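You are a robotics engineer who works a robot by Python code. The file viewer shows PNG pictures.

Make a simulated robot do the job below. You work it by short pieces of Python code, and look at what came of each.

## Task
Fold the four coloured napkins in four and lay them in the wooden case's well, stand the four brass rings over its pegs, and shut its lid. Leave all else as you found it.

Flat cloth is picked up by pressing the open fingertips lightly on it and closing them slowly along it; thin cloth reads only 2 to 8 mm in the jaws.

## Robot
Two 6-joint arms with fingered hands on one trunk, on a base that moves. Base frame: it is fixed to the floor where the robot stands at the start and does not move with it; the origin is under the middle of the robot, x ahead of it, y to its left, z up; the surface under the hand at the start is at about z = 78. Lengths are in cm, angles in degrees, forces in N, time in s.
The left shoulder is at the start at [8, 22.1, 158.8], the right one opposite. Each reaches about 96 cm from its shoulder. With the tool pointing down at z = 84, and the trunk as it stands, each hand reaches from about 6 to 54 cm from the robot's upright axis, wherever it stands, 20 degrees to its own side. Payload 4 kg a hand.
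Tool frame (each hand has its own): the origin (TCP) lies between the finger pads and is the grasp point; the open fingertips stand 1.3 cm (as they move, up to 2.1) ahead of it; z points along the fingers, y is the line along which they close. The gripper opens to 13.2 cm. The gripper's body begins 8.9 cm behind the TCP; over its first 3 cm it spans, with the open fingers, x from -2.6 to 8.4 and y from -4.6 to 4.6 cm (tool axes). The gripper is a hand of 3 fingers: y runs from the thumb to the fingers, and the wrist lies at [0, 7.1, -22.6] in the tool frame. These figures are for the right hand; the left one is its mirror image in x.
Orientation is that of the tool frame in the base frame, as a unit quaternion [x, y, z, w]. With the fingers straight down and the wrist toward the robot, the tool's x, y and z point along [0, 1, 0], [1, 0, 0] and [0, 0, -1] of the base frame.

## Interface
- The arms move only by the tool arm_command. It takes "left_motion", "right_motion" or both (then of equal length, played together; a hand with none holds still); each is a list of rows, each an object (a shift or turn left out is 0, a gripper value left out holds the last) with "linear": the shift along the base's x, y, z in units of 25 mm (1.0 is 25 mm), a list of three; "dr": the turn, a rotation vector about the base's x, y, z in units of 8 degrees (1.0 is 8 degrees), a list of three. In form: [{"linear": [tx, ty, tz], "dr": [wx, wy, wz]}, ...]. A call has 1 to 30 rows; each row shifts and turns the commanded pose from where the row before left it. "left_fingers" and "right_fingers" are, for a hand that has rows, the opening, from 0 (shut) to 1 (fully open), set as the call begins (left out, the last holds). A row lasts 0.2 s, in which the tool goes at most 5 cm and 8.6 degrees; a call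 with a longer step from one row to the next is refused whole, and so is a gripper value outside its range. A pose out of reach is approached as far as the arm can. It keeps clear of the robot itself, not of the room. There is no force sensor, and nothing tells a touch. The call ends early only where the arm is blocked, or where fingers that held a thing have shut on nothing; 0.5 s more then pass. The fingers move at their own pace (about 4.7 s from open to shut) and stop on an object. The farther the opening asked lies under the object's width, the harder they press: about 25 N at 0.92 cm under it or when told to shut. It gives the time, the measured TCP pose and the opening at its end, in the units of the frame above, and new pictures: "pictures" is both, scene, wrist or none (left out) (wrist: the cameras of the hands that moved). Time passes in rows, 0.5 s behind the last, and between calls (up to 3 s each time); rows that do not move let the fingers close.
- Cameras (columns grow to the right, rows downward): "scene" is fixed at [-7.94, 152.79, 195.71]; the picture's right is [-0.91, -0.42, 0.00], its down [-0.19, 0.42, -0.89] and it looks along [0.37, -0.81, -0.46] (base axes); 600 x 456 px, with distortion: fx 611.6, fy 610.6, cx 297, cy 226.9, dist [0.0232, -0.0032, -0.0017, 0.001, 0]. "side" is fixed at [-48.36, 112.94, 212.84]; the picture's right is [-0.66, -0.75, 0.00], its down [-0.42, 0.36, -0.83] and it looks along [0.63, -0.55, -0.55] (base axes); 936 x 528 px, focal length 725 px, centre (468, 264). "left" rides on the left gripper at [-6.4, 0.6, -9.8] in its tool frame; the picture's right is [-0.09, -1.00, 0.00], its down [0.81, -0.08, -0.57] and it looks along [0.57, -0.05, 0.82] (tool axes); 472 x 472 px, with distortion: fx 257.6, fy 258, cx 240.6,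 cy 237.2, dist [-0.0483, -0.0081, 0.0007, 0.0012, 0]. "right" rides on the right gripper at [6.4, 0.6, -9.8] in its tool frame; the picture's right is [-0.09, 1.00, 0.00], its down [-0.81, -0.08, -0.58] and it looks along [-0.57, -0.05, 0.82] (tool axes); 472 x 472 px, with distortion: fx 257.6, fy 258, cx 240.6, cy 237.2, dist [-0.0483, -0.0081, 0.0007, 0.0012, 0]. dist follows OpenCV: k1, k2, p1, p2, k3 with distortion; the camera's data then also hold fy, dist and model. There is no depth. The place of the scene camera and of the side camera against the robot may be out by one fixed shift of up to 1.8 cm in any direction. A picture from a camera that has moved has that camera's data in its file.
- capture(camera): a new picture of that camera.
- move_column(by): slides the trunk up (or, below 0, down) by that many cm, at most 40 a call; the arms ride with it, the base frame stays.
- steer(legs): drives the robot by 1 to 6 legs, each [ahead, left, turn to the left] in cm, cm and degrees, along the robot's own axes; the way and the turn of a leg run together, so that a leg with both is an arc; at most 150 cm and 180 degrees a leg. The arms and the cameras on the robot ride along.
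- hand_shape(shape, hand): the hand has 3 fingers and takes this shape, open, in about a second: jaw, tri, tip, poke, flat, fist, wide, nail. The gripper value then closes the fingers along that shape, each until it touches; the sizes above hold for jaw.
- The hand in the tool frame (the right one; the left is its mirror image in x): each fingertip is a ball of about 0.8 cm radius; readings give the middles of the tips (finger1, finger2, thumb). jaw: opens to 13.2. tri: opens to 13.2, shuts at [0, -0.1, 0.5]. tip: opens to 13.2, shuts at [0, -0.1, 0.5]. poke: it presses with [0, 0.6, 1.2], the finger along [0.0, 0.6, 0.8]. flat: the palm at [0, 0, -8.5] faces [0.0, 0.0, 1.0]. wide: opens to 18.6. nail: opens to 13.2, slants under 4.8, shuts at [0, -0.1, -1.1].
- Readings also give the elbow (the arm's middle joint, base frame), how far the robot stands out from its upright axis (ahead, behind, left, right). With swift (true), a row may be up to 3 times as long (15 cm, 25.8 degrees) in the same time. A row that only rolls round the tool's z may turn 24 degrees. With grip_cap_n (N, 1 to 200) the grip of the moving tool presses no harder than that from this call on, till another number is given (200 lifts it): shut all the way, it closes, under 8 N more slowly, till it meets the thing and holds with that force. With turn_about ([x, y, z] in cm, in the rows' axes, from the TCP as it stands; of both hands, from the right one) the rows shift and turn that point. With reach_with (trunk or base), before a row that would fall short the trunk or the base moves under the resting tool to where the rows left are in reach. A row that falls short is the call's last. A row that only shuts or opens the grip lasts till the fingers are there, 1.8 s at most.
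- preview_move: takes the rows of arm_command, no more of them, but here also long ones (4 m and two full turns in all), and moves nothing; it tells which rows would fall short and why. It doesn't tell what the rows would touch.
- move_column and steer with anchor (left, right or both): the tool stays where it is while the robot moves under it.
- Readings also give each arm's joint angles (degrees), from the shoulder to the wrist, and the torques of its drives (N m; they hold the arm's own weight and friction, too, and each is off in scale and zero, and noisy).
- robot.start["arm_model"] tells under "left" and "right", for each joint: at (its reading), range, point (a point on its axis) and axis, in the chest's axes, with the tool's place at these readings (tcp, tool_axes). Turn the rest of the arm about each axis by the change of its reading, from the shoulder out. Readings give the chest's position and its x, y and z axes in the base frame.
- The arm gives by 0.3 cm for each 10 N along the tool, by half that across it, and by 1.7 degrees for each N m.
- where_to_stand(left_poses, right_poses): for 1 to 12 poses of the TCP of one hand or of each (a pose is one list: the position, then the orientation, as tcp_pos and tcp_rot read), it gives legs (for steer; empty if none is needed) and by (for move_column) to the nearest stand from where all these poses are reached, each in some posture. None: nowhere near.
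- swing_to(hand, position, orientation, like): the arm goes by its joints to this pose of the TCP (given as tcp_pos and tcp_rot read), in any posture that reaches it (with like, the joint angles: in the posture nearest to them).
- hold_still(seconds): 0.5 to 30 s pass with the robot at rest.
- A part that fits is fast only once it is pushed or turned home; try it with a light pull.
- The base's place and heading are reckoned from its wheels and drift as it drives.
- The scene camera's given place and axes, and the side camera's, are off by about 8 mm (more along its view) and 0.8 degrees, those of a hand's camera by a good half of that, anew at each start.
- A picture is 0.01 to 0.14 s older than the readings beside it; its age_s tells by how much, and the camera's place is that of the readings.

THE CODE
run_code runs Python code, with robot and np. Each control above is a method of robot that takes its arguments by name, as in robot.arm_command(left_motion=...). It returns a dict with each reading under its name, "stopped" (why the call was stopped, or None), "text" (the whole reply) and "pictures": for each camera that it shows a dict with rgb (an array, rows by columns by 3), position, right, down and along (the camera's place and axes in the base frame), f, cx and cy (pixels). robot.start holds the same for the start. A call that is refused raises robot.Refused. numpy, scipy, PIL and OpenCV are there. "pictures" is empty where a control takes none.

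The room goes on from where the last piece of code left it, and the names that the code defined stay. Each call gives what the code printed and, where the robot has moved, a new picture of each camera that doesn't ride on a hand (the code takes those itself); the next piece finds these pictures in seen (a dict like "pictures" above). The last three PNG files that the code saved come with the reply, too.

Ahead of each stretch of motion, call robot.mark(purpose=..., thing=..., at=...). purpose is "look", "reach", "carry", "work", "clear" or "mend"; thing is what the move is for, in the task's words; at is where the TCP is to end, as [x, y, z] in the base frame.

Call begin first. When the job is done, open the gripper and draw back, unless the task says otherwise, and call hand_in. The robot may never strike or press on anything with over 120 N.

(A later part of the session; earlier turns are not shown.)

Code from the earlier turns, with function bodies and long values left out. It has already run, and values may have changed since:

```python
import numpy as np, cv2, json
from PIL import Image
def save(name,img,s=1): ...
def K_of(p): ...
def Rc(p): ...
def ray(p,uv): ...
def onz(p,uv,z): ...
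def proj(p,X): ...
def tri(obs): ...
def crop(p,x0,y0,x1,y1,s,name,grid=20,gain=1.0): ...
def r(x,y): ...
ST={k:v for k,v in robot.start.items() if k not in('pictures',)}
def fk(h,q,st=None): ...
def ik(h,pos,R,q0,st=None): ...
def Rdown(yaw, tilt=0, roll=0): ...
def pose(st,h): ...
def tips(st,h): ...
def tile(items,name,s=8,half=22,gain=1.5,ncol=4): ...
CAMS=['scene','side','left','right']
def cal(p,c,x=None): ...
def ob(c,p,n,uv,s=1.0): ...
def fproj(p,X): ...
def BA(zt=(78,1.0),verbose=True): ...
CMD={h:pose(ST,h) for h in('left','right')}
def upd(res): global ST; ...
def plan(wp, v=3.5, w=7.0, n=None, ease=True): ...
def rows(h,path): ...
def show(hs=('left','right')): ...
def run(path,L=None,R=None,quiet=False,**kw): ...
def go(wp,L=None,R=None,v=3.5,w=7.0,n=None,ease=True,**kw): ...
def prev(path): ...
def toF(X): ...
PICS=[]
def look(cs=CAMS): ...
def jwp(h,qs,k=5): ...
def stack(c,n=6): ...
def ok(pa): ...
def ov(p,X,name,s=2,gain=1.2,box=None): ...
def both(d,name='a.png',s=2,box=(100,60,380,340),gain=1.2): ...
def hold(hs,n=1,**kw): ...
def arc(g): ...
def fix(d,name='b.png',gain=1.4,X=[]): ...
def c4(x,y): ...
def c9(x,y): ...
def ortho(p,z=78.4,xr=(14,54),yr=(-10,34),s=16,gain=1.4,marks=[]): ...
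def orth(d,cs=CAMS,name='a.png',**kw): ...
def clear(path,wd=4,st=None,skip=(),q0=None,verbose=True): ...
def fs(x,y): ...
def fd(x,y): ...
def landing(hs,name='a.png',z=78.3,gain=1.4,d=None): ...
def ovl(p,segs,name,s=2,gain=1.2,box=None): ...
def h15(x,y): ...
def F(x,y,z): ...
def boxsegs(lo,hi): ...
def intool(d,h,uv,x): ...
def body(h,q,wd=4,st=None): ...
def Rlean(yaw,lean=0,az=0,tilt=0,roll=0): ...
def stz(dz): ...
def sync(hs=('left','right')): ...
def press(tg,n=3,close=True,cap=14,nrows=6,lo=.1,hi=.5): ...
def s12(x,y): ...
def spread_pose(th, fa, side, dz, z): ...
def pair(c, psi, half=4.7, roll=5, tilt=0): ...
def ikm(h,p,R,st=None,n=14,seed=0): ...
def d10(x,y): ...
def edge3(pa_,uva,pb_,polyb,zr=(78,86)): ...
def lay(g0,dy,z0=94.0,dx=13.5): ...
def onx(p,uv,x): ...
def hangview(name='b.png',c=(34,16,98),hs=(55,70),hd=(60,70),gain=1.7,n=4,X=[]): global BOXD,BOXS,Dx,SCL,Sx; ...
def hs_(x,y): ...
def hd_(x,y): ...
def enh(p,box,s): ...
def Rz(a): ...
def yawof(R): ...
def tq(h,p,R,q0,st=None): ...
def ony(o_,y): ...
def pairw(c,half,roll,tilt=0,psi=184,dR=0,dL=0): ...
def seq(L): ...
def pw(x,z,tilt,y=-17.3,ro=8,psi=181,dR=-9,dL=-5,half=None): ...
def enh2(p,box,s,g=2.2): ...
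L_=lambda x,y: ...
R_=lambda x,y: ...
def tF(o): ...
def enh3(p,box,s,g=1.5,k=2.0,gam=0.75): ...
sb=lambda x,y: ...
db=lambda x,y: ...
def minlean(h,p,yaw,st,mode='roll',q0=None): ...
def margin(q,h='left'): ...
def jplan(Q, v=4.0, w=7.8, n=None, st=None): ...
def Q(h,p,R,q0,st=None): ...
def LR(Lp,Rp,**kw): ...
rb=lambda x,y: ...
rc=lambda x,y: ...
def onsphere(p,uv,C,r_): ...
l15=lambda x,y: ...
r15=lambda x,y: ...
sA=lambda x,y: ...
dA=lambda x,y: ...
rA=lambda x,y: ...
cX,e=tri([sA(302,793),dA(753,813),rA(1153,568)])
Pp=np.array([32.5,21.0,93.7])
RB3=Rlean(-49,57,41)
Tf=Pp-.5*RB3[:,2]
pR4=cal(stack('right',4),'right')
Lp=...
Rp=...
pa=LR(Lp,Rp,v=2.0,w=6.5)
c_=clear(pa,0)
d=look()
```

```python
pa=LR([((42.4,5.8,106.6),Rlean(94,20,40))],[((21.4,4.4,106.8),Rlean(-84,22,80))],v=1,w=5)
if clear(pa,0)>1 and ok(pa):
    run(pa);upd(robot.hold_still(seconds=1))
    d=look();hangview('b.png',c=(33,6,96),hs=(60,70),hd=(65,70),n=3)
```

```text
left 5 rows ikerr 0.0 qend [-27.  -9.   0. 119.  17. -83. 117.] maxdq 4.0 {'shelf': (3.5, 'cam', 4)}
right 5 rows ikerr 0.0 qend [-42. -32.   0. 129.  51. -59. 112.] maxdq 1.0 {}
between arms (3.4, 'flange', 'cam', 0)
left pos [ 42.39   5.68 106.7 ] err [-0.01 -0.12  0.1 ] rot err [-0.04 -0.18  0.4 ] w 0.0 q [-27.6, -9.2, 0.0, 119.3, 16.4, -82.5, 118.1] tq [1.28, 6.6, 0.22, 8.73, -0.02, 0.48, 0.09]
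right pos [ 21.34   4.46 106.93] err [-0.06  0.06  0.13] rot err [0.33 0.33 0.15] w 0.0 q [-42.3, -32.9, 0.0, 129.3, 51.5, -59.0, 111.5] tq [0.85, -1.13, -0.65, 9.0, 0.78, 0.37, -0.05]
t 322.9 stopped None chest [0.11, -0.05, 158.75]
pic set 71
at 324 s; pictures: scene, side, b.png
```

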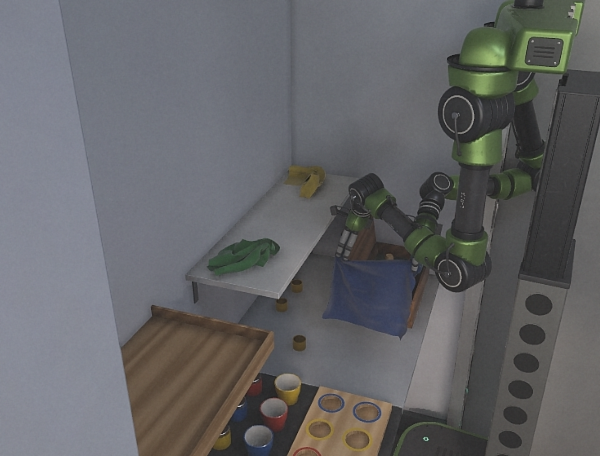

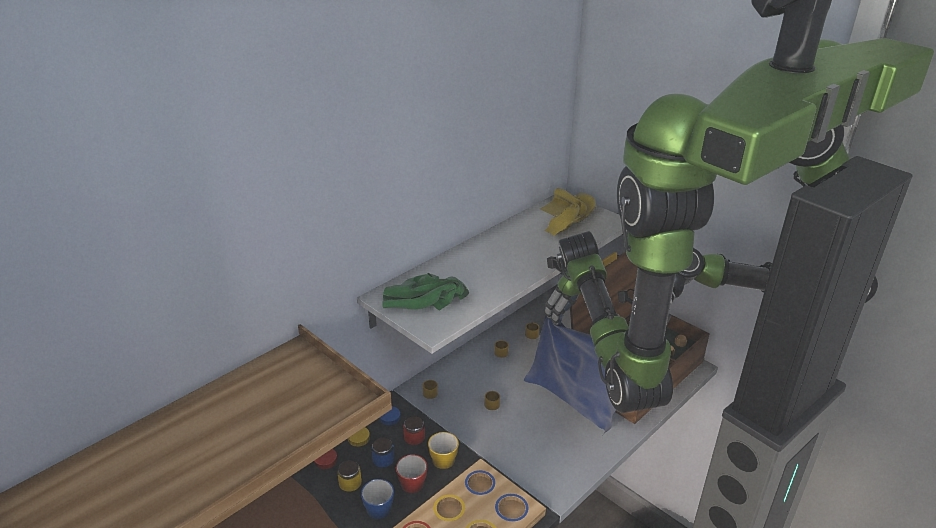

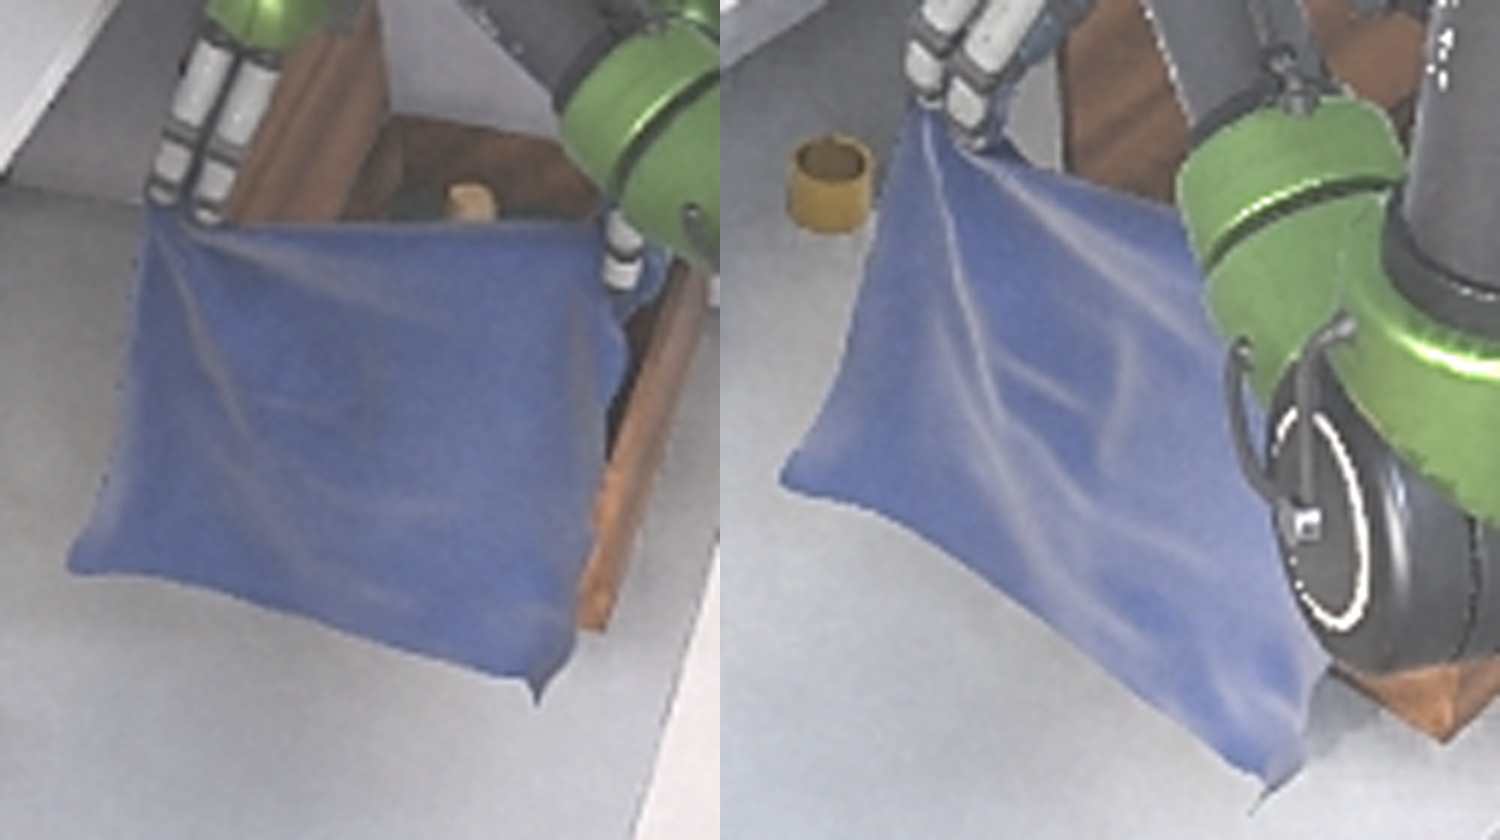

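```python
print('far',tri([hs_(67,570),hd_(780,483)]),'near',tri([hs_(538,706),hd_(1252,812)]),'near base',tri([hs_(525,682),hd_(1262,778)]),tri([hs_(572,655),hd_(1305,765)]))
print(tips(ST,'left').mean(0),tips(ST,'right').mean(0))
for u in [(150,578),(300,615),(420,650)]: print([ony(hs_(*u),y) for y in (5,6)])
Image.fromarray(np.hstack([ov(d['left'],[],None,1.5,1.4),ov(d['right'],[],None,1.5,1.4)])).save('a.png')
```

```text
far (array([46.69, 10.48, 85.9 ]), [0.02, 0.02]) near (array([22.95,  7.  , 82.57]), [0.1, 0.1]) near base (array([24.17,  4.87, 82.13]), [0.07, 0.07]) (array([21.88,  5.42, 84.98]), [0.12, 0.12])
[ 42.52   5.89 106.22] [ 21.39   4.56 106.28]
[array([44.2,  5. , 82.5]), array([43.8,  6. , 83.3])]
[array([36. ,  5. , 82.6]), array([35.7,  6. , 83.4])]
[array([29.6,  5. , 82.4]), array([29.3,  6. , 83.2])]
at 324 s; pictures: a.png
```

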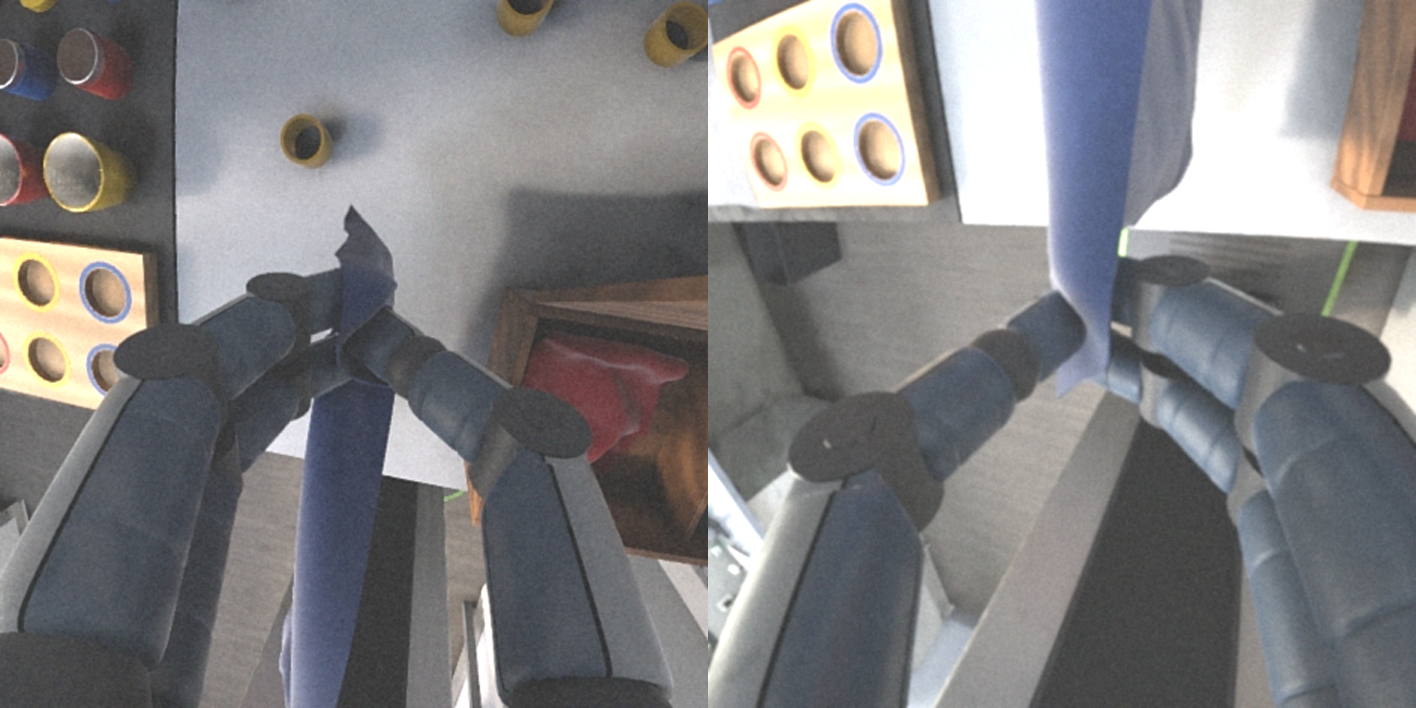

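```python
sv=dict(CMD)
pa=LR([((42.4,19.8,104.4),Rlean(94,18,25))],[((21.3,18.4,105.7),Rlean(-84,18,85))],v=1.3,w=5)
c1_=clear(pa,0);qq={h:ik(h,*pa[h][-1],ST[h+'_joint angles'])[0] for h in pa}
for h in pa: CMD[h]=pa[h][-1]
Lp=[((42.4,19.2,102),Rlean(94,17,20)),((42.4,12,95.2),Rlean(94,14,10)),((42.4,4.8,88.2),Rlean(94,10,-10)),((42.4,10,85.5),Rlean(94,14,-55)),((42.4,15.5,80.6),Rlean(94,22,-75))]
Rp=[((21.3,17.8,103.3),Rlean(-84,16,85)),((21.3,10.6,96.5),Rlean(-84,10,85)),((21.3,3.4,89.5),Rlean(-84,2,85)),((21.3,9,86),Rlean(-86,10,-95)),((21.3,15,80.6),Rlean(-86,20,-95))]
pb=LR(Lp,Rp,v=1.6);c2_=clear(pb,0,q0=qq);CMD.update(sv)
if min(c1_,c2_)>1.2 and ok(pa):
    robot.mark(purpose='work',thing='blue napkin',at=[21.3,18.4,105.7])
    run(pa);upd(robot.hold_still(seconds=1))
    d=look();hangview('b.png',c=(33,19,94),hs=(62,70),hd=(68,70),n=3)
```

```text
left 14 rows ikerr 0.0 qend [  4. -16.   0. 120.  34. -89.  88.] maxdq 3.0 {'shelf': (1.3, 'cam', 13)}
right 14 rows ikerr 0.0 qend [-63. -12.   0. 114.  32. -53. 138.] maxdq 3.0 {}
between arms (0.5, 'fore', 'flange', 13)
left 28 rows ikerr 0.0 qend [ 15.   6.   0.  49.  63. -80.  51.] maxdq 5.0 {'shelf': (0.2, 'cam', 4)}
right 28 rows ikerr 0.0 qend [-69.  13.   0.  50.  15. -47. 147.] maxdq 7.0 {}
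between arms (0.6, 'fore', 'flange', 0)
at 324 s; pictures: none, as the robot has not moved
```

```python
sv=dict(CMD)
pa=LR([((42.0,19.3,104.4),Rlean(98,24,-5))],[((20.9,17.9,105.7),Rlean(-84,25,88))],v=1.3,w=5)
c1_=clear(pa,0);qq={h:ik(h,*pa[h][-1],ST[h+'_joint angles'])[0] for h in pa}
for h in pa: CMD[h]=pa[h][-1]
Lp=[((42.0,18.8,102),Rlean(98,24,-5)),((42.0,11.8,95.2),Rlean(96,20,-10)),((42.0,4.8,88.2),Rlean(94,12,-20)),((42.4,10,85.5),Rlean(94,14,-55)),((42.4,15.5,80.6),Rlean(94,22,-75))]
Rp=[((20.9,17.4,103.3),Rlean(-84,24,88)),((20.9,10.4,96.5),Rlean(-84,15,88)),((20.9,3.4,89.5),Rlean(-84,4,85)),((21.3,9,86),Rlean(-86,10,-95)),((21.3,15,80.6),Rlean(-86,20,-95))]
pb=LR(Lp,Rp,v=1.6);c2_=clear(pb,0,q0=qq);CMD.update(sv)
if min(c1_,c2_)>1.2 and ok(pa):
    robot.mark(purpose='work',thing='blue napkin',at=[20.9,17.9,105.7])
    run(pa);upd(robot.hold_still(seconds=1))
    d=look();hangview('b.png',c=(33,19,94),hs=(62,70),hd=(68,70),n=3)
```

```text
left 13 rows ikerr 0.0 qend [ 12. -21.   0. 120.  47. -83.  78.] maxdq 4.0 {'shelf': (2.8, 'cam', 12)}
right 13 rows ikerr 0.0 qend [-61. -16.   0. 115.  42. -47. 129.] maxdq 2.0 {}
between arms (3.7, 'fore2', 'flange', 12)
left 27 rows ikerr 0.0 qend [ 15.   6.   0.  49.  63. -80.  51.] maxdq 6.0 {'shelf': (1.9, 'cam', 4)}
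right 27 rows ikerr 0.0 qend [-69.  13.   0.  50.  15. -47. 147.] maxdq 7.0 {}
between arms (0.8, 'fore', 'wrist', 26)
at 324 s; pictures: none, as the robot has not moved
```

```python
if c1_>1.2 and ok(pa):
    robot.mark(purpose='work',thing='blue napkin',at=[20.9,17.9,105.7])
    run(pa);upd(robot.hold_still(seconds=1))
    d=look();hangview('b.png',c=(33,19,94),hs=(62,70),hd=(68,70),n=3)
```

```text
left pos [ 41.89  19.32 104.49] err [-0.11  0.02  0.09] rot err [-0.1   0.16  0.18] w 0.0 q [11.8, -21.2, 0.0, 121.0, 47.2, -82.4, 78.6] tq [0.97, 2.19, 0.47, 8.49, 0.52, 0.46, 0.02]
right pos [ 20.93  18.05 105.8 ] err [0.03 0.15 0.1 ] rot err [ 0.3  -0.09 -0.14] w 0.0 q [-61.3, -16.3, 0.0, 115.2, 42.1, -46.1, 129.1] tq [0.68, 2.92, -0.47, 9.32, 0.85, 0.52, 0.02]
t 327.1 stopped None chest [0.12, 0.05, 158.75]
pic set 72
at 328 s; pictures: scene, side, b.png
```

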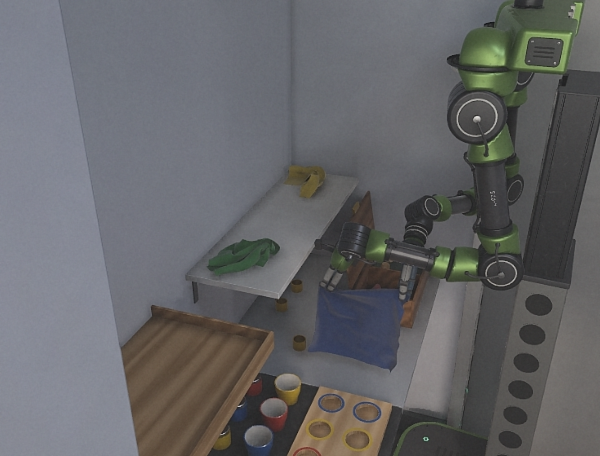

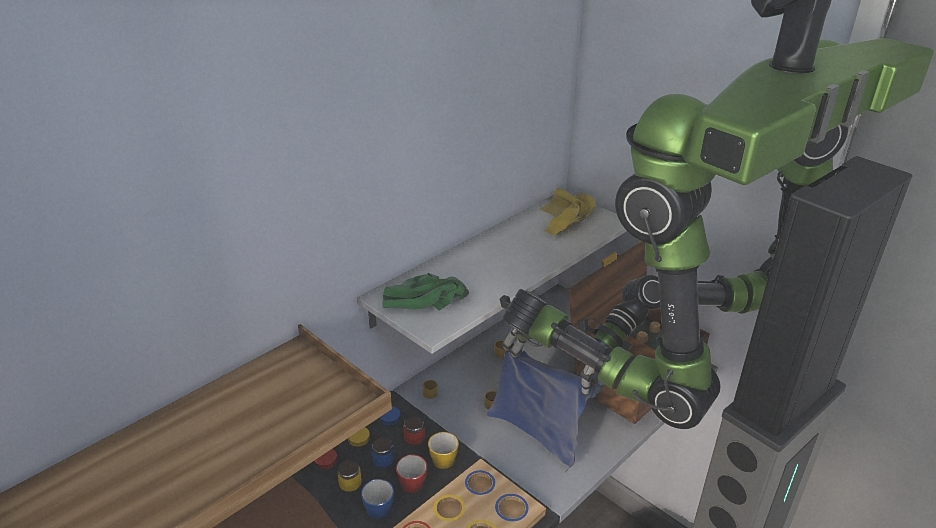

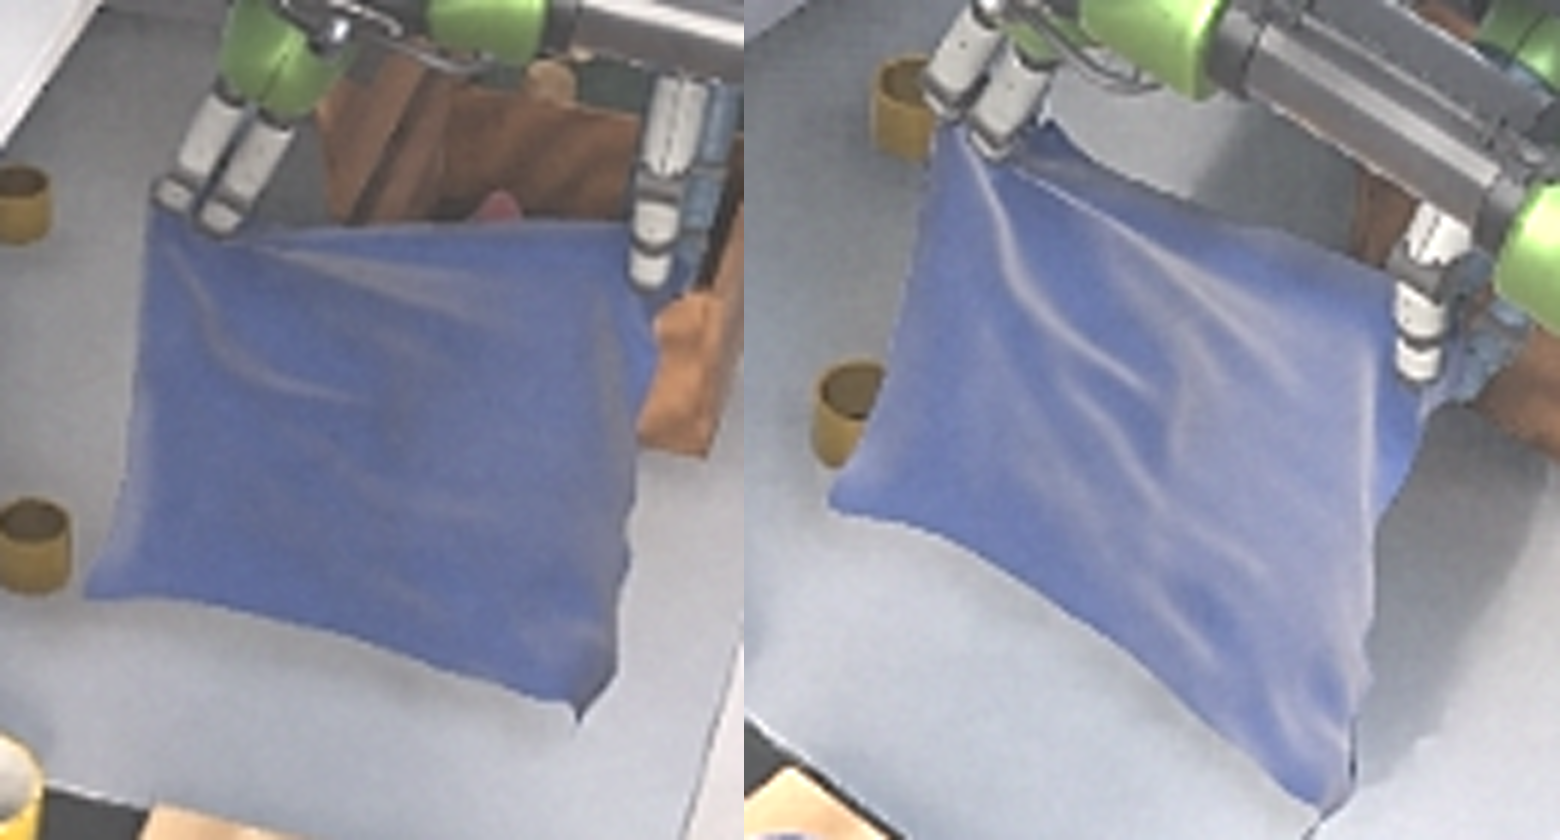

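```python
pa=LR(Lp[:3],Rp[:3],v=1.6)
if clear(pa,0)>1.2 and ok(pa):
    robot.mark(purpose='work',thing='blue napkin',at=[20.9,3.4,89.5])
    run(pa)
    d=look();hangview('b.png',c=(33,10,84),hs=(60,60),hd=(65,60))
    orth(d,CAMS,'a.png',xr=(15,52),yr=(-3,27),s=16)
```

```text
left 17 rows ikerr 0.0 qend [-16.  -9.   0.  86.  46. -58.  88.] maxdq 3.0 {'shelf': (1.9, 'cam', 4)}
right 17 rows ikerr 0.0 qend [-51. -22.   0. 100.  39. -50. 117.] maxdq 2.0 {}
between arms (3.8, 'fore2', 'flange', 0)
left pos [41.94  4.72 88.22] err [-0.06 -0.08  0.02] rot err [-0.    0.23  0.14] w 0.0 q [-16.8, -9.0, 0.0, 86.1, 45.7, -58.1, 88.4] tq [0.7, 5.51, 0.38, 7.92, 0.38, 0.4, 0.05]
right pos [20.89  3.48 89.6 ] err [-0.01  0.08  0.1 ] rot err [ 0.38  0.35 -0.02] w 0.0 q [-51.3, -22.7, 0.0, 100.2, 39.4, -49.9, 116.5] tq [1.17, 1.27, -0.34, 8.19, 0.64, 0.22, -0.04]
t 332.3 stopped None chest [0.14, -0.02, 158.75]
pic set 73
at 332 s; pictures: scene, side, b.png, a.png
```

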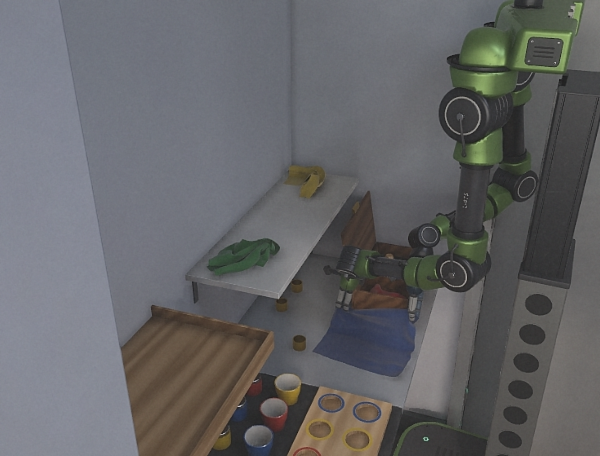

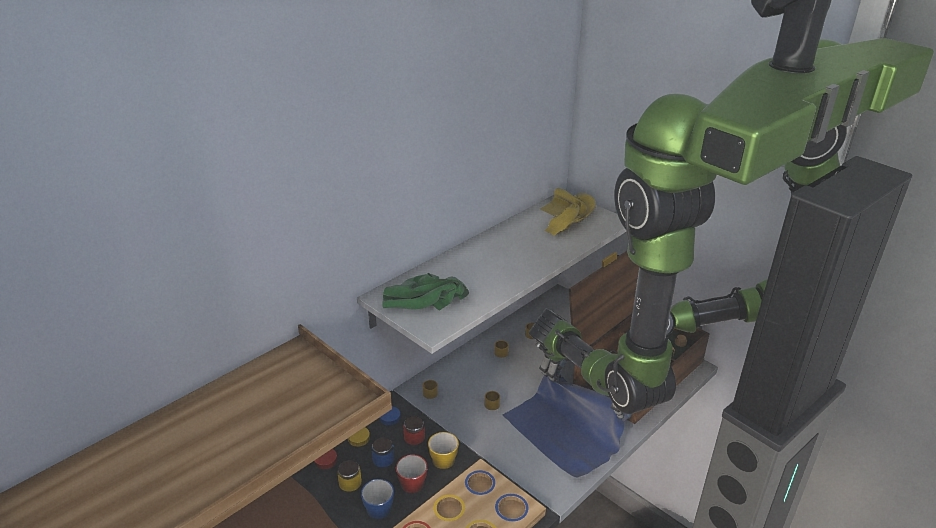

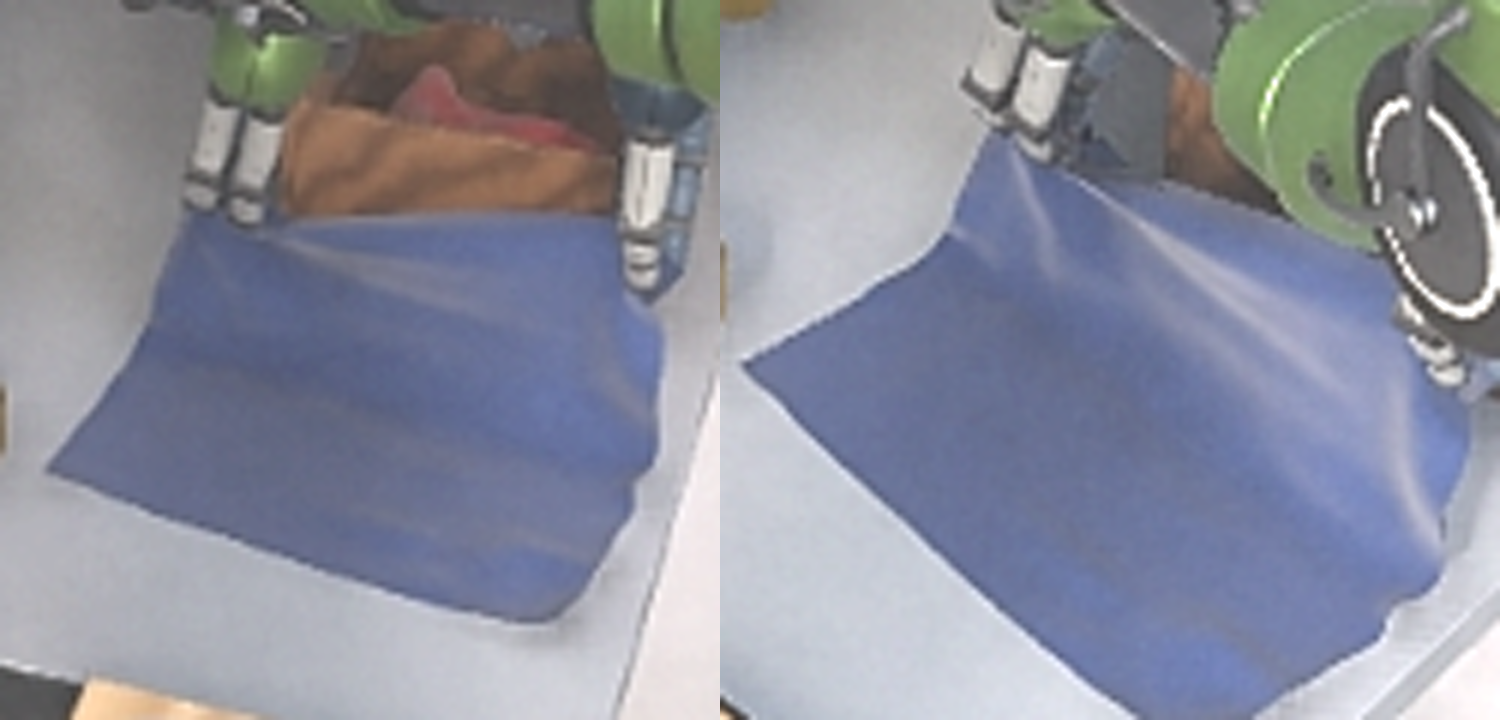

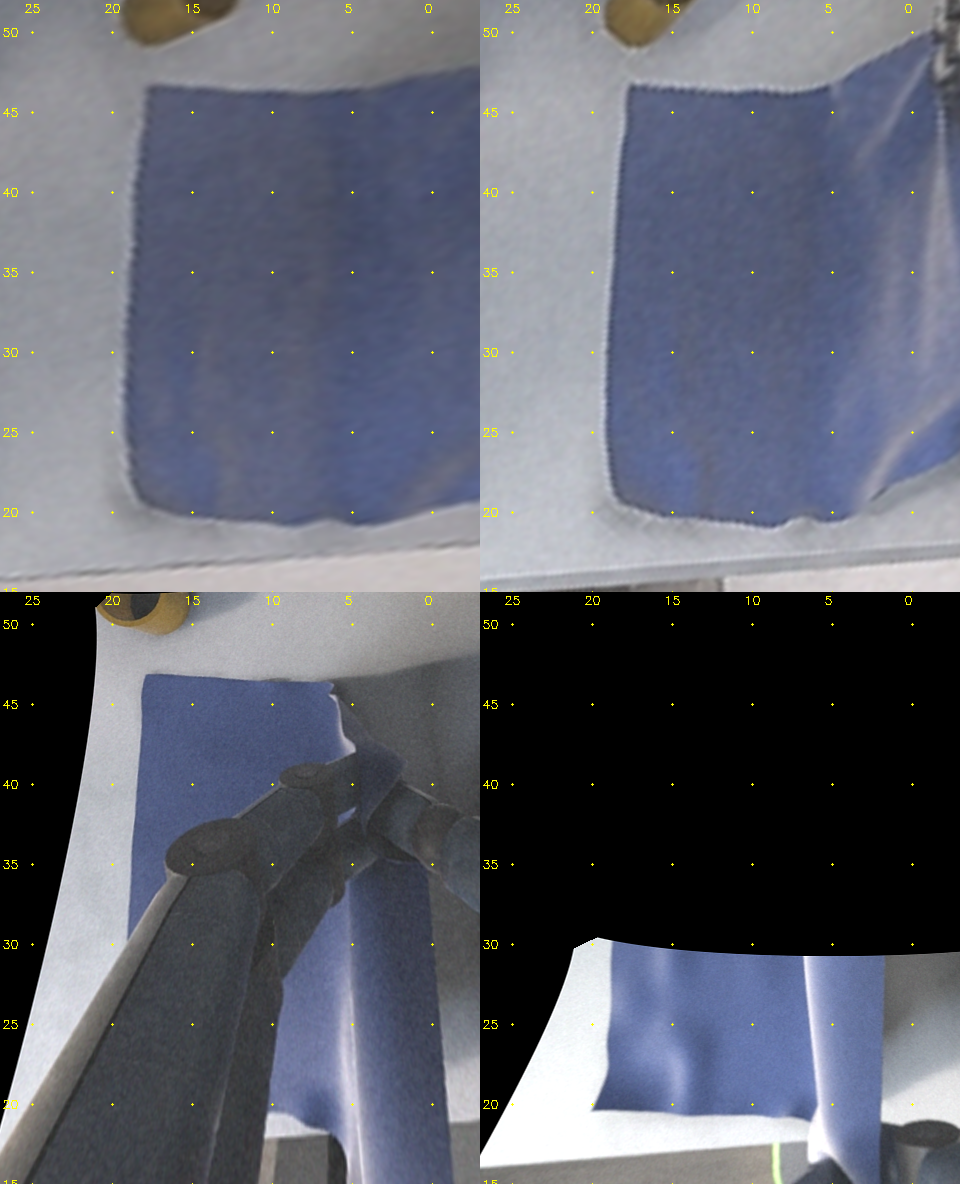

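```python
Lp=[((42.7,9.5,85.3),Rlean(92,20,-65)),((43.3,14.0,80.9),Rlean(90,32,-85))]
Rp=[((21.5,10.3,86.2),Rlean(-90,12,-95)),((22.2,16.5,80.9),Rlean(-93,24,-100))]
pa=LR(Lp,Rp,v=1.5,w=6)
c_=clear(pa,0)
if c_>1.0 and ok(pa):
    robot.mark(purpose='work',thing='blue napkin',at=[22.2,16.5,80.9])
    run(pa)
    d=look();hangview('b.png',c=(33,12,82),hs=(60,55),hd=(65,55))
    Image.fromarray(np.hstack([ov(d['left'],[],None,1.5,1.4),ov(d['right'],[],None,1.5,1.4)])).save('a.png')
    orth(d,CAMS,'c.png',xr=(15,52),yr=(-3,27),s=16)
```

```text
left 13 rows ikerr 0.0 qend [ 16.  23.   0.  14.  68. -84.  33.] maxdq 13.0 {}
right 13 rows ikerr 0.0 qend [-69.  20.   0.  39.  10. -45. 157.] maxdq 8.0 {}
between arms (-0.2, 'fore', 'wrist', 9)
at 332 s; pictures: none, as the robot has not moved
```

```python
import itertools
def endclear(PL,RL_,PR,RR_,st=None):
    qa,ea=ik('left',np.array(PL,float),RL_,(st or ST)['left_joint angles'],st);qb,eb=ik('right',np.array(PR,float),RR_,(st or ST)['right_joint angles'],st)
    if ea>.05 or eb>.05: return None
    c=clear({'left':[(np.array(PL,float),RL_)],'right':[(np.array(PR,float),RR_)]},0,st=st,q0={'left':qa,'right':qb},verbose=False)
    return round(c,1),round(margin(qa),0),round(margin(qb,'right'),0)
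for dz in (0,-4):
  st=stz(dz)
  for (ly,ll,la) in [(90,32,-85),(110,32,-70),(75,32,-70)]:
    for (ry,rl,ra) in [(-93,24,-100),(-93,16,-100),(-93,26,-130),(-110,24,-110),(-75,24,-120)]:
        print(dz,(ly,ll,la),(ry,rl,ra),endclear((43.3,14,80.9),Rlean(ly,ll,la),(22.2,16.5,80.9),Rlean(ry,rl,ra),st),endclear((43,12,83.3),Rlean(ly,ll-5,la),(21.9,13.6,83.6),Rlean(ry,rl-5,ra),st))
```

```text
0 (90, 32, -85) (-93, 24, -100) (3.0, 12.0, 15.0) (0.4, 30.0, 16.0)
0 (90, 32, -85) (-93, 16, -100) (5.2, 12.0, 18.0) (3.4, 30.0, 20.0)
0 (90, 32, -85) (-93, 26, -130) (3.6, 12.0, 29.0) (2.2, 30.0, 25.0)
0 (90, 32, -85) (-110, 24, -110) None None
0 (90, 32, -85) (-75, 24, -120) (3.3, 12.0, 25.0) (2.2, 30.0, 45.0)
0 (110, 32, -70) (-93, 24, -100) (-1.3, 39.0, 15.0) (0.3, 44.0, 16.0)
0 (110, 32, -70) (-93, 16, -100) (0.9, 39.0, 18.0) (2.9, 44.0, 20.0)
0 (110, 32, -70) (-93, 26, -130) (0.8, 39.0, 29.0) (2.6, 44.0, 25.0)
0 (110, 32, -70) (-110, 24, -110) None None
0 (110, 32, -70) (-75, 24, -120) (0.4, 39.0, 25.0) (2.3, 44.0, 45.0)
0 (75, 32, -70) (-93, 24, -100) (-0.1, 27.0, 15.0) (0.0, 27.0, 16.0)
0 (75, 32, -70) (-93, 16, -100) (2.2, 27.0, 18.0) (3.0, 27.0, 20.0)
0 (75, 32, -70) (-93, 26, -130) (1.9, 27.0, 29.0) (2.2, 27.0, 25.0)
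0 (75, 32, -70) (-110, 24, -110) None None
0 (75, 32, -70) (-75, 24, -120) (1.5, 27.0, 25.0) (2.2, 27.0, 45.0)
-4 (90, 32, -85) (-93, 24, -100) (-2.9, 23.0, 13.0) (-1.0, 26.0, 14.0)
-4 (90, 32, -85) (-93, 16, -100) (-0.0, 23.0, 16.0) (2.2, 26.0, 18.0)
-4 (90, 32, -85) (-93, 26, -130) (-0.1, 23.0, 22.0) (1.4, 26.0, 21.0)
-4 (90, 32, -85) (-110, 24, -110) None None
-4 (90, 32, -85) (-75, 24, -120) (-0.3, 23.0, 42.0) (1.4, 26.0, 40.0)
-4 (110, 32, -70) (-93, 24, -100) (-2.7, 37.0, 13.0) (-0.1, 42.0, 14.0)
-4 (110, 32, -70) (-93, 16, -100) (-0.6, 37.0, 16.0) (2.5, 42.0, 18.0)
-4 (110, 32, -70) (-93, 26, -130) (0.5, 37.0, 22.0) (2.0, 42.0, 21.0)
-4 (110, 32, -70) (-110, 24, -110) None None
-4 (110, 32, -70) (-75, 24, -120) (0.1, 37.0, 42.0) (1.8, 42.0, 40.0)
-4 (75, 32, -70) (-93, 24, -100) (-3.4, 21.0, 13.0) (-1.1, 23.0, 14.0)
-4 (75, 32, -70) (-93, 16, -100) (-0.7, 21.0, 16.0) (1.9, 23.0, 18.0)
-4 (75, 32, -70) (-93, 26, -130) (0.1, 21.0, 22.0) (1.6, 23.0, 21.0)
-4 (75, 32, -70) (-110, 24, -110) None None
-4 (75, 32, -70) (-75, 24, -120) (-0.0, 21.0, 42.0) (1.6, 23.0, 40.0)
at 332 s; pictures: none, as the robot has not moved
```

```python
Lp=[((42.7,9.5,85.3),Rlean(92,21,-68)),((43.0,12,83.3),Rlean(92,27,-80)),((43.3,14.0,80.9),Rlean(92,30,-82))]
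Rp=[((21.5,10.3,86.2),Rlean(-86,5,-120)),((21.9,13.6,83.7),Rlean(-85,15,-122)),((22.2,16.5,80.9),Rlean(-85,24,-122))]
pa=LR(Lp,Rp,v=1.5,w=6)
c_=clear(pa,0)
if c_>1.5 and ok(pa):
    robot.mark(purpose='work',thing='blue napkin',at=[22.2,16.5,80.9])
    run(pa)
    d=look();hangview('b.png',c=(33,12,82),hs=(60,55),hd=(65,55))
    Image.fromarray(np.hstack([ov(d['left'],[],None,1.5,1.4),ov(d['right'],[],None,1.5,1.4)])).save('a.png')
    orth(d,CAMS,'c.png',xr=(15,52),yr=(-3,27),s=16)
```

```text
left 13 rows ikerr 0.0 qend [ 15.  15.   0.  31.  68. -84.  42.] maxdq 7.0 {}
right 13 rows ikerr 0.0 qend [-63.  23.   0.  34.  30. -49. 135.] maxdq 10.0 {}
between arms (1.5, 'fore', 'wrist', 11)
at 332 s; pictures: none, as the robot has not moved
```

```python
if c_>1.3 and ok(pa):
    robot.mark(purpose='work',thing='blue napkin',at=[22.2,16.5,80.9])
    run(pa)
    d=look();hangview('b.png',c=(33,12,82),hs=(60,55),hd=(65,55))
    Image.fromarray(np.hstack([ov(d['left'],[],None,1.5,1.4),ov(d['right'],[],None,1.5,1.4)])).save('a.png')
    orth(d,CAMS,'c.png',xr=(15,52),yr=(-3,27),s=16)
```

```text
left pos [43.26 14.07 80.89] err [-0.04  0.07 -0.01] rot err [0.21 0.21 0.09] w 0.0 q [15.2, 12.9, 0.0, 34.5, 67.5, -84.2, 43.5] tq [0.49, 9.76, 0.93, 5.49, 0.53, -0.5, 0.21]
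right pos [22.25 16.64 80.99] err [0.05 0.14 0.09] rot err [ 0.48  0.25 -0.18] w 0.0 q [-63.3, 21.4, 0.0, 36.8, 29.4, -49.7, 135.9] tq [1.21, 9.82, -0.49, 6.83, 0.34, -0.09, 0.12]
t 336.1 stopped None chest [0.29, 0.21, 158.75]
pic set 74
at 336 s; pictures: scene, side, b.png, a.png, c.png
```

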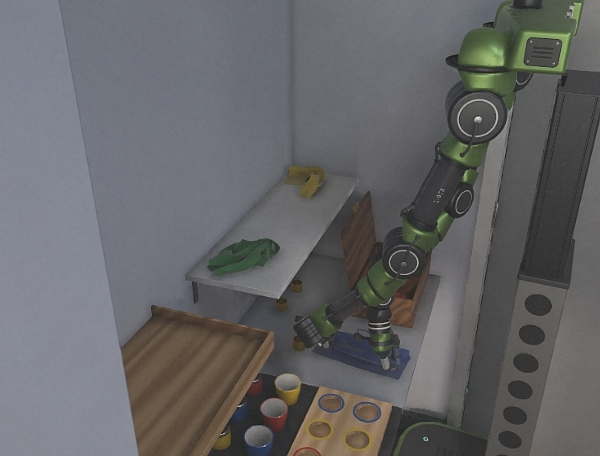

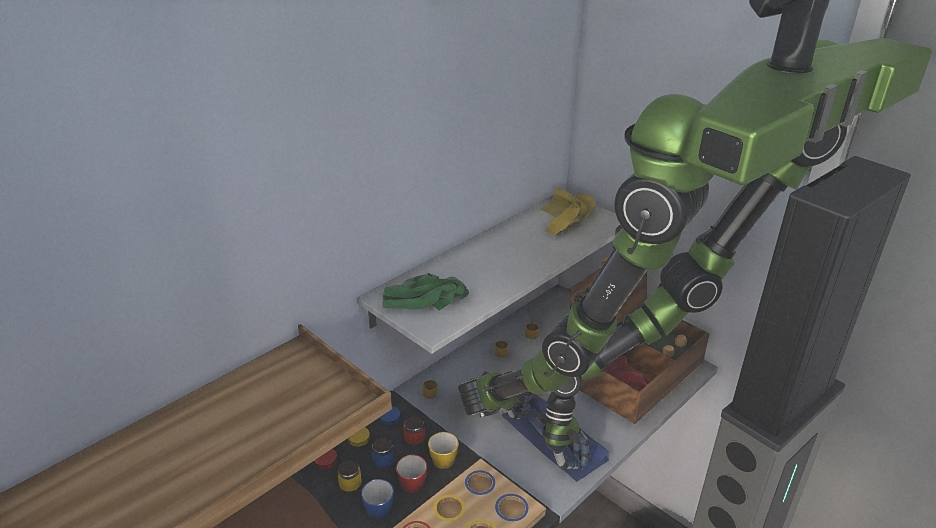

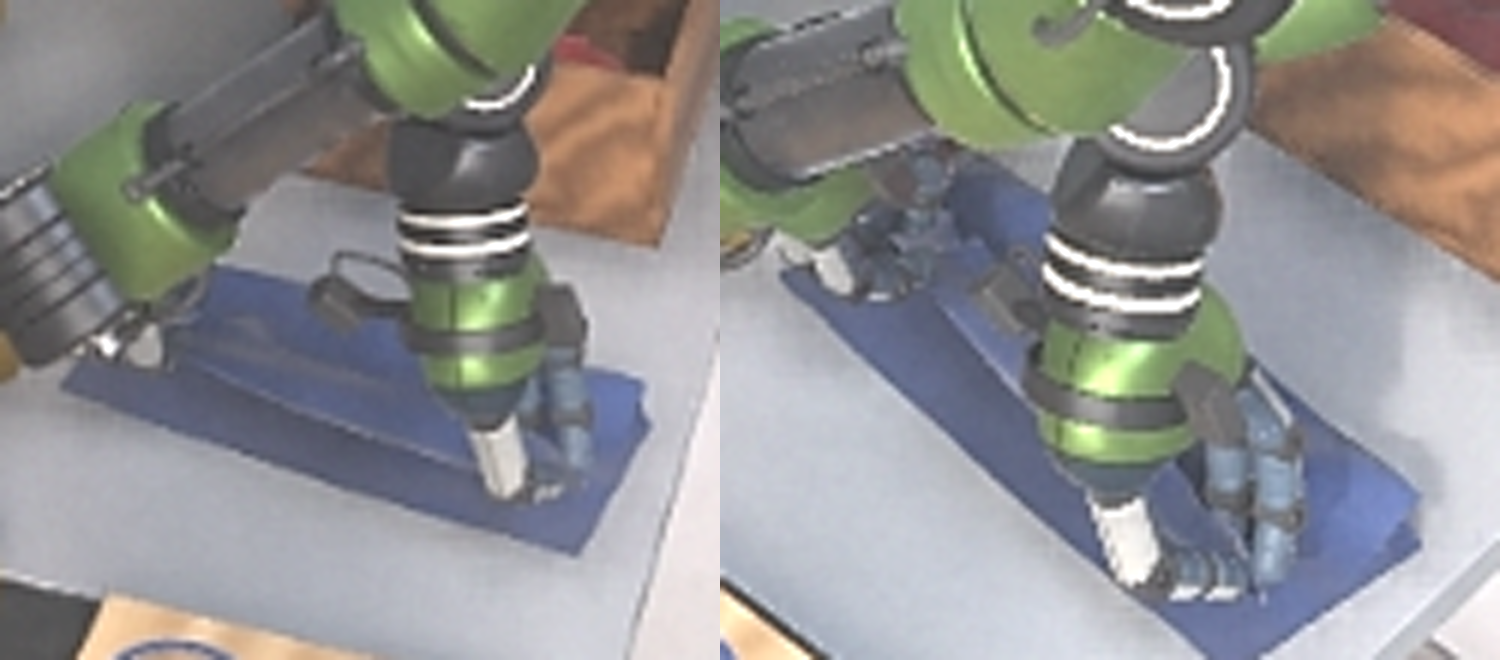

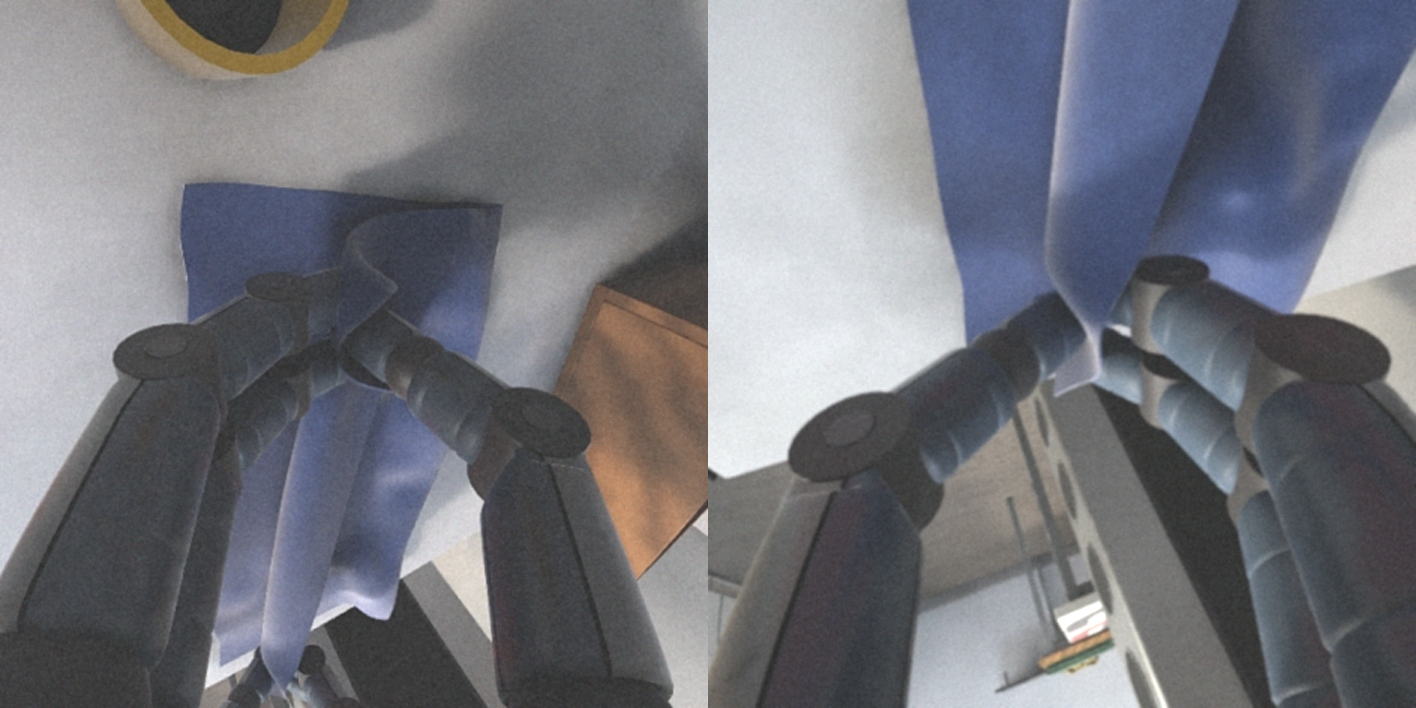

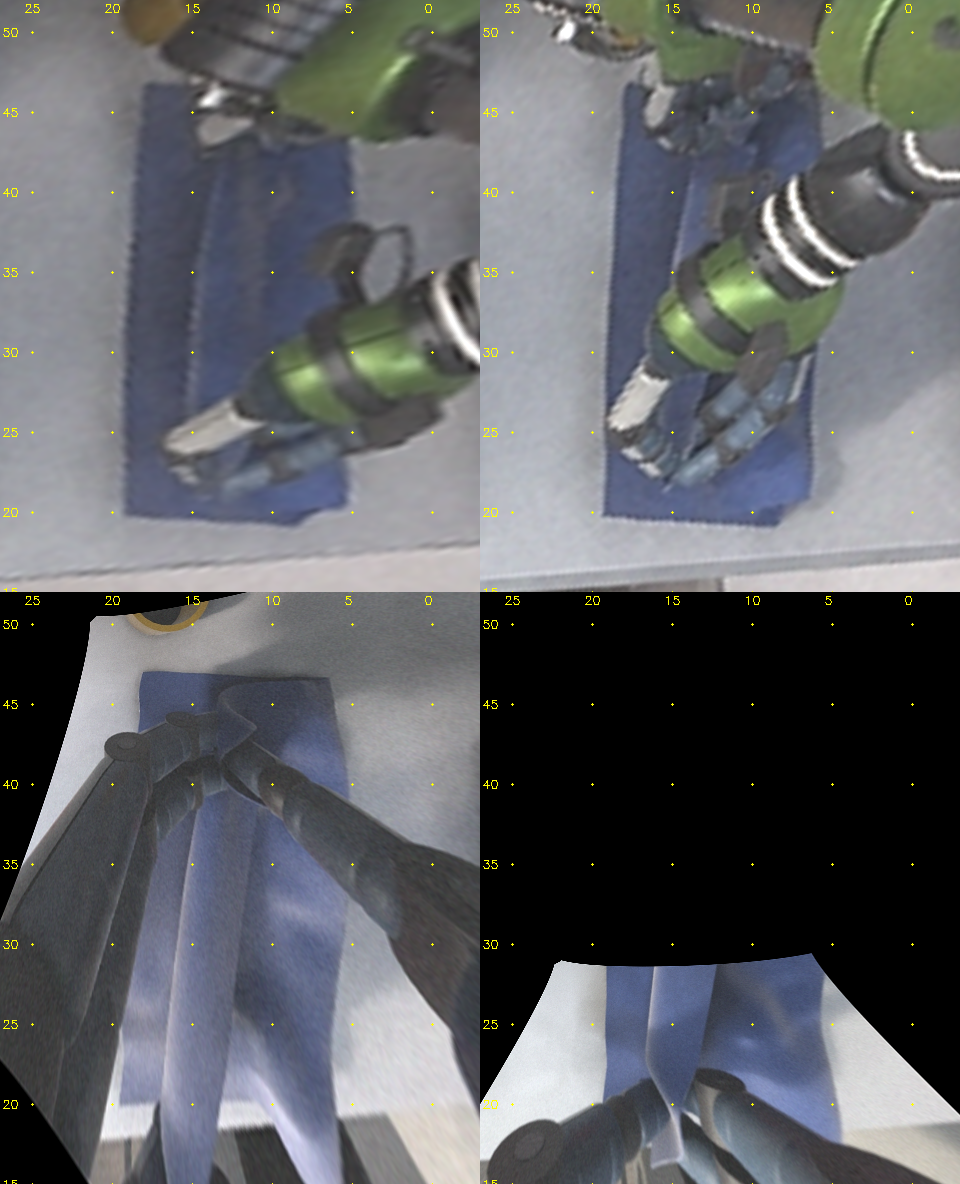

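```python
import inspect
d=look()
show()
```

```text
pic set 75
left pos [43.26 14.07 80.89] err [-0.04  0.07 -0.01] rot err [0.21 0.21 0.09] w 0.0 q [15.2, 12.9, 0.0, 34.5, 67.5, -84.2, 43.5] tq [0.49, 9.76, 0.93, 5.49, 0.53, -0.5, 0.21]
right pos [22.25 16.64 80.99] err [0.05 0.14 0.09] rot err [ 0.48  0.25 -0.18] w 0.0 q [-63.3, 21.4, 0.0, 36.8, 29.4, -49.7, 135.9] tq [1.21, 9.82, -0.49, 6.83, 0.34, -0.09, 0.12]
t 336.1 stopped None chest [0.29, 0.21, 158.75]
at 336 s; pictures: none, as the robot has not moved
```

```python
d=PICS[75]
Image.fromarray(np.hstack([enh3(d['left'],(0,0,472,472),2,1.3),enh3(d['right'],(0,0,472,472),2,1.3)])).save('a.png')
c=proj(d['scene'],[[33,12,79]])[0];print(c)
c2=proj(d['side'],[[33,12,79]])[0];print(c2)
a=enh3(stack('scene'),(int(c[0])-90,int(c[1])-80,int(c[0])+90,int(c[1])+60),5,1.3)
b=enh3(stack('side'),(int(c2[0])-90,int(c2[1])-80,int(c2[0])+90,int(c2[1])+60),5,1.3)
Image.fromarray(np.hstack([a,b])).save('b.png')
Image.fromarray(d['side']['rgb']).save('c.png')
```

```text
[368.61 350.76]
[557.45 429.05]
at 336 s; pictures: a.png, b.png, c.png
```

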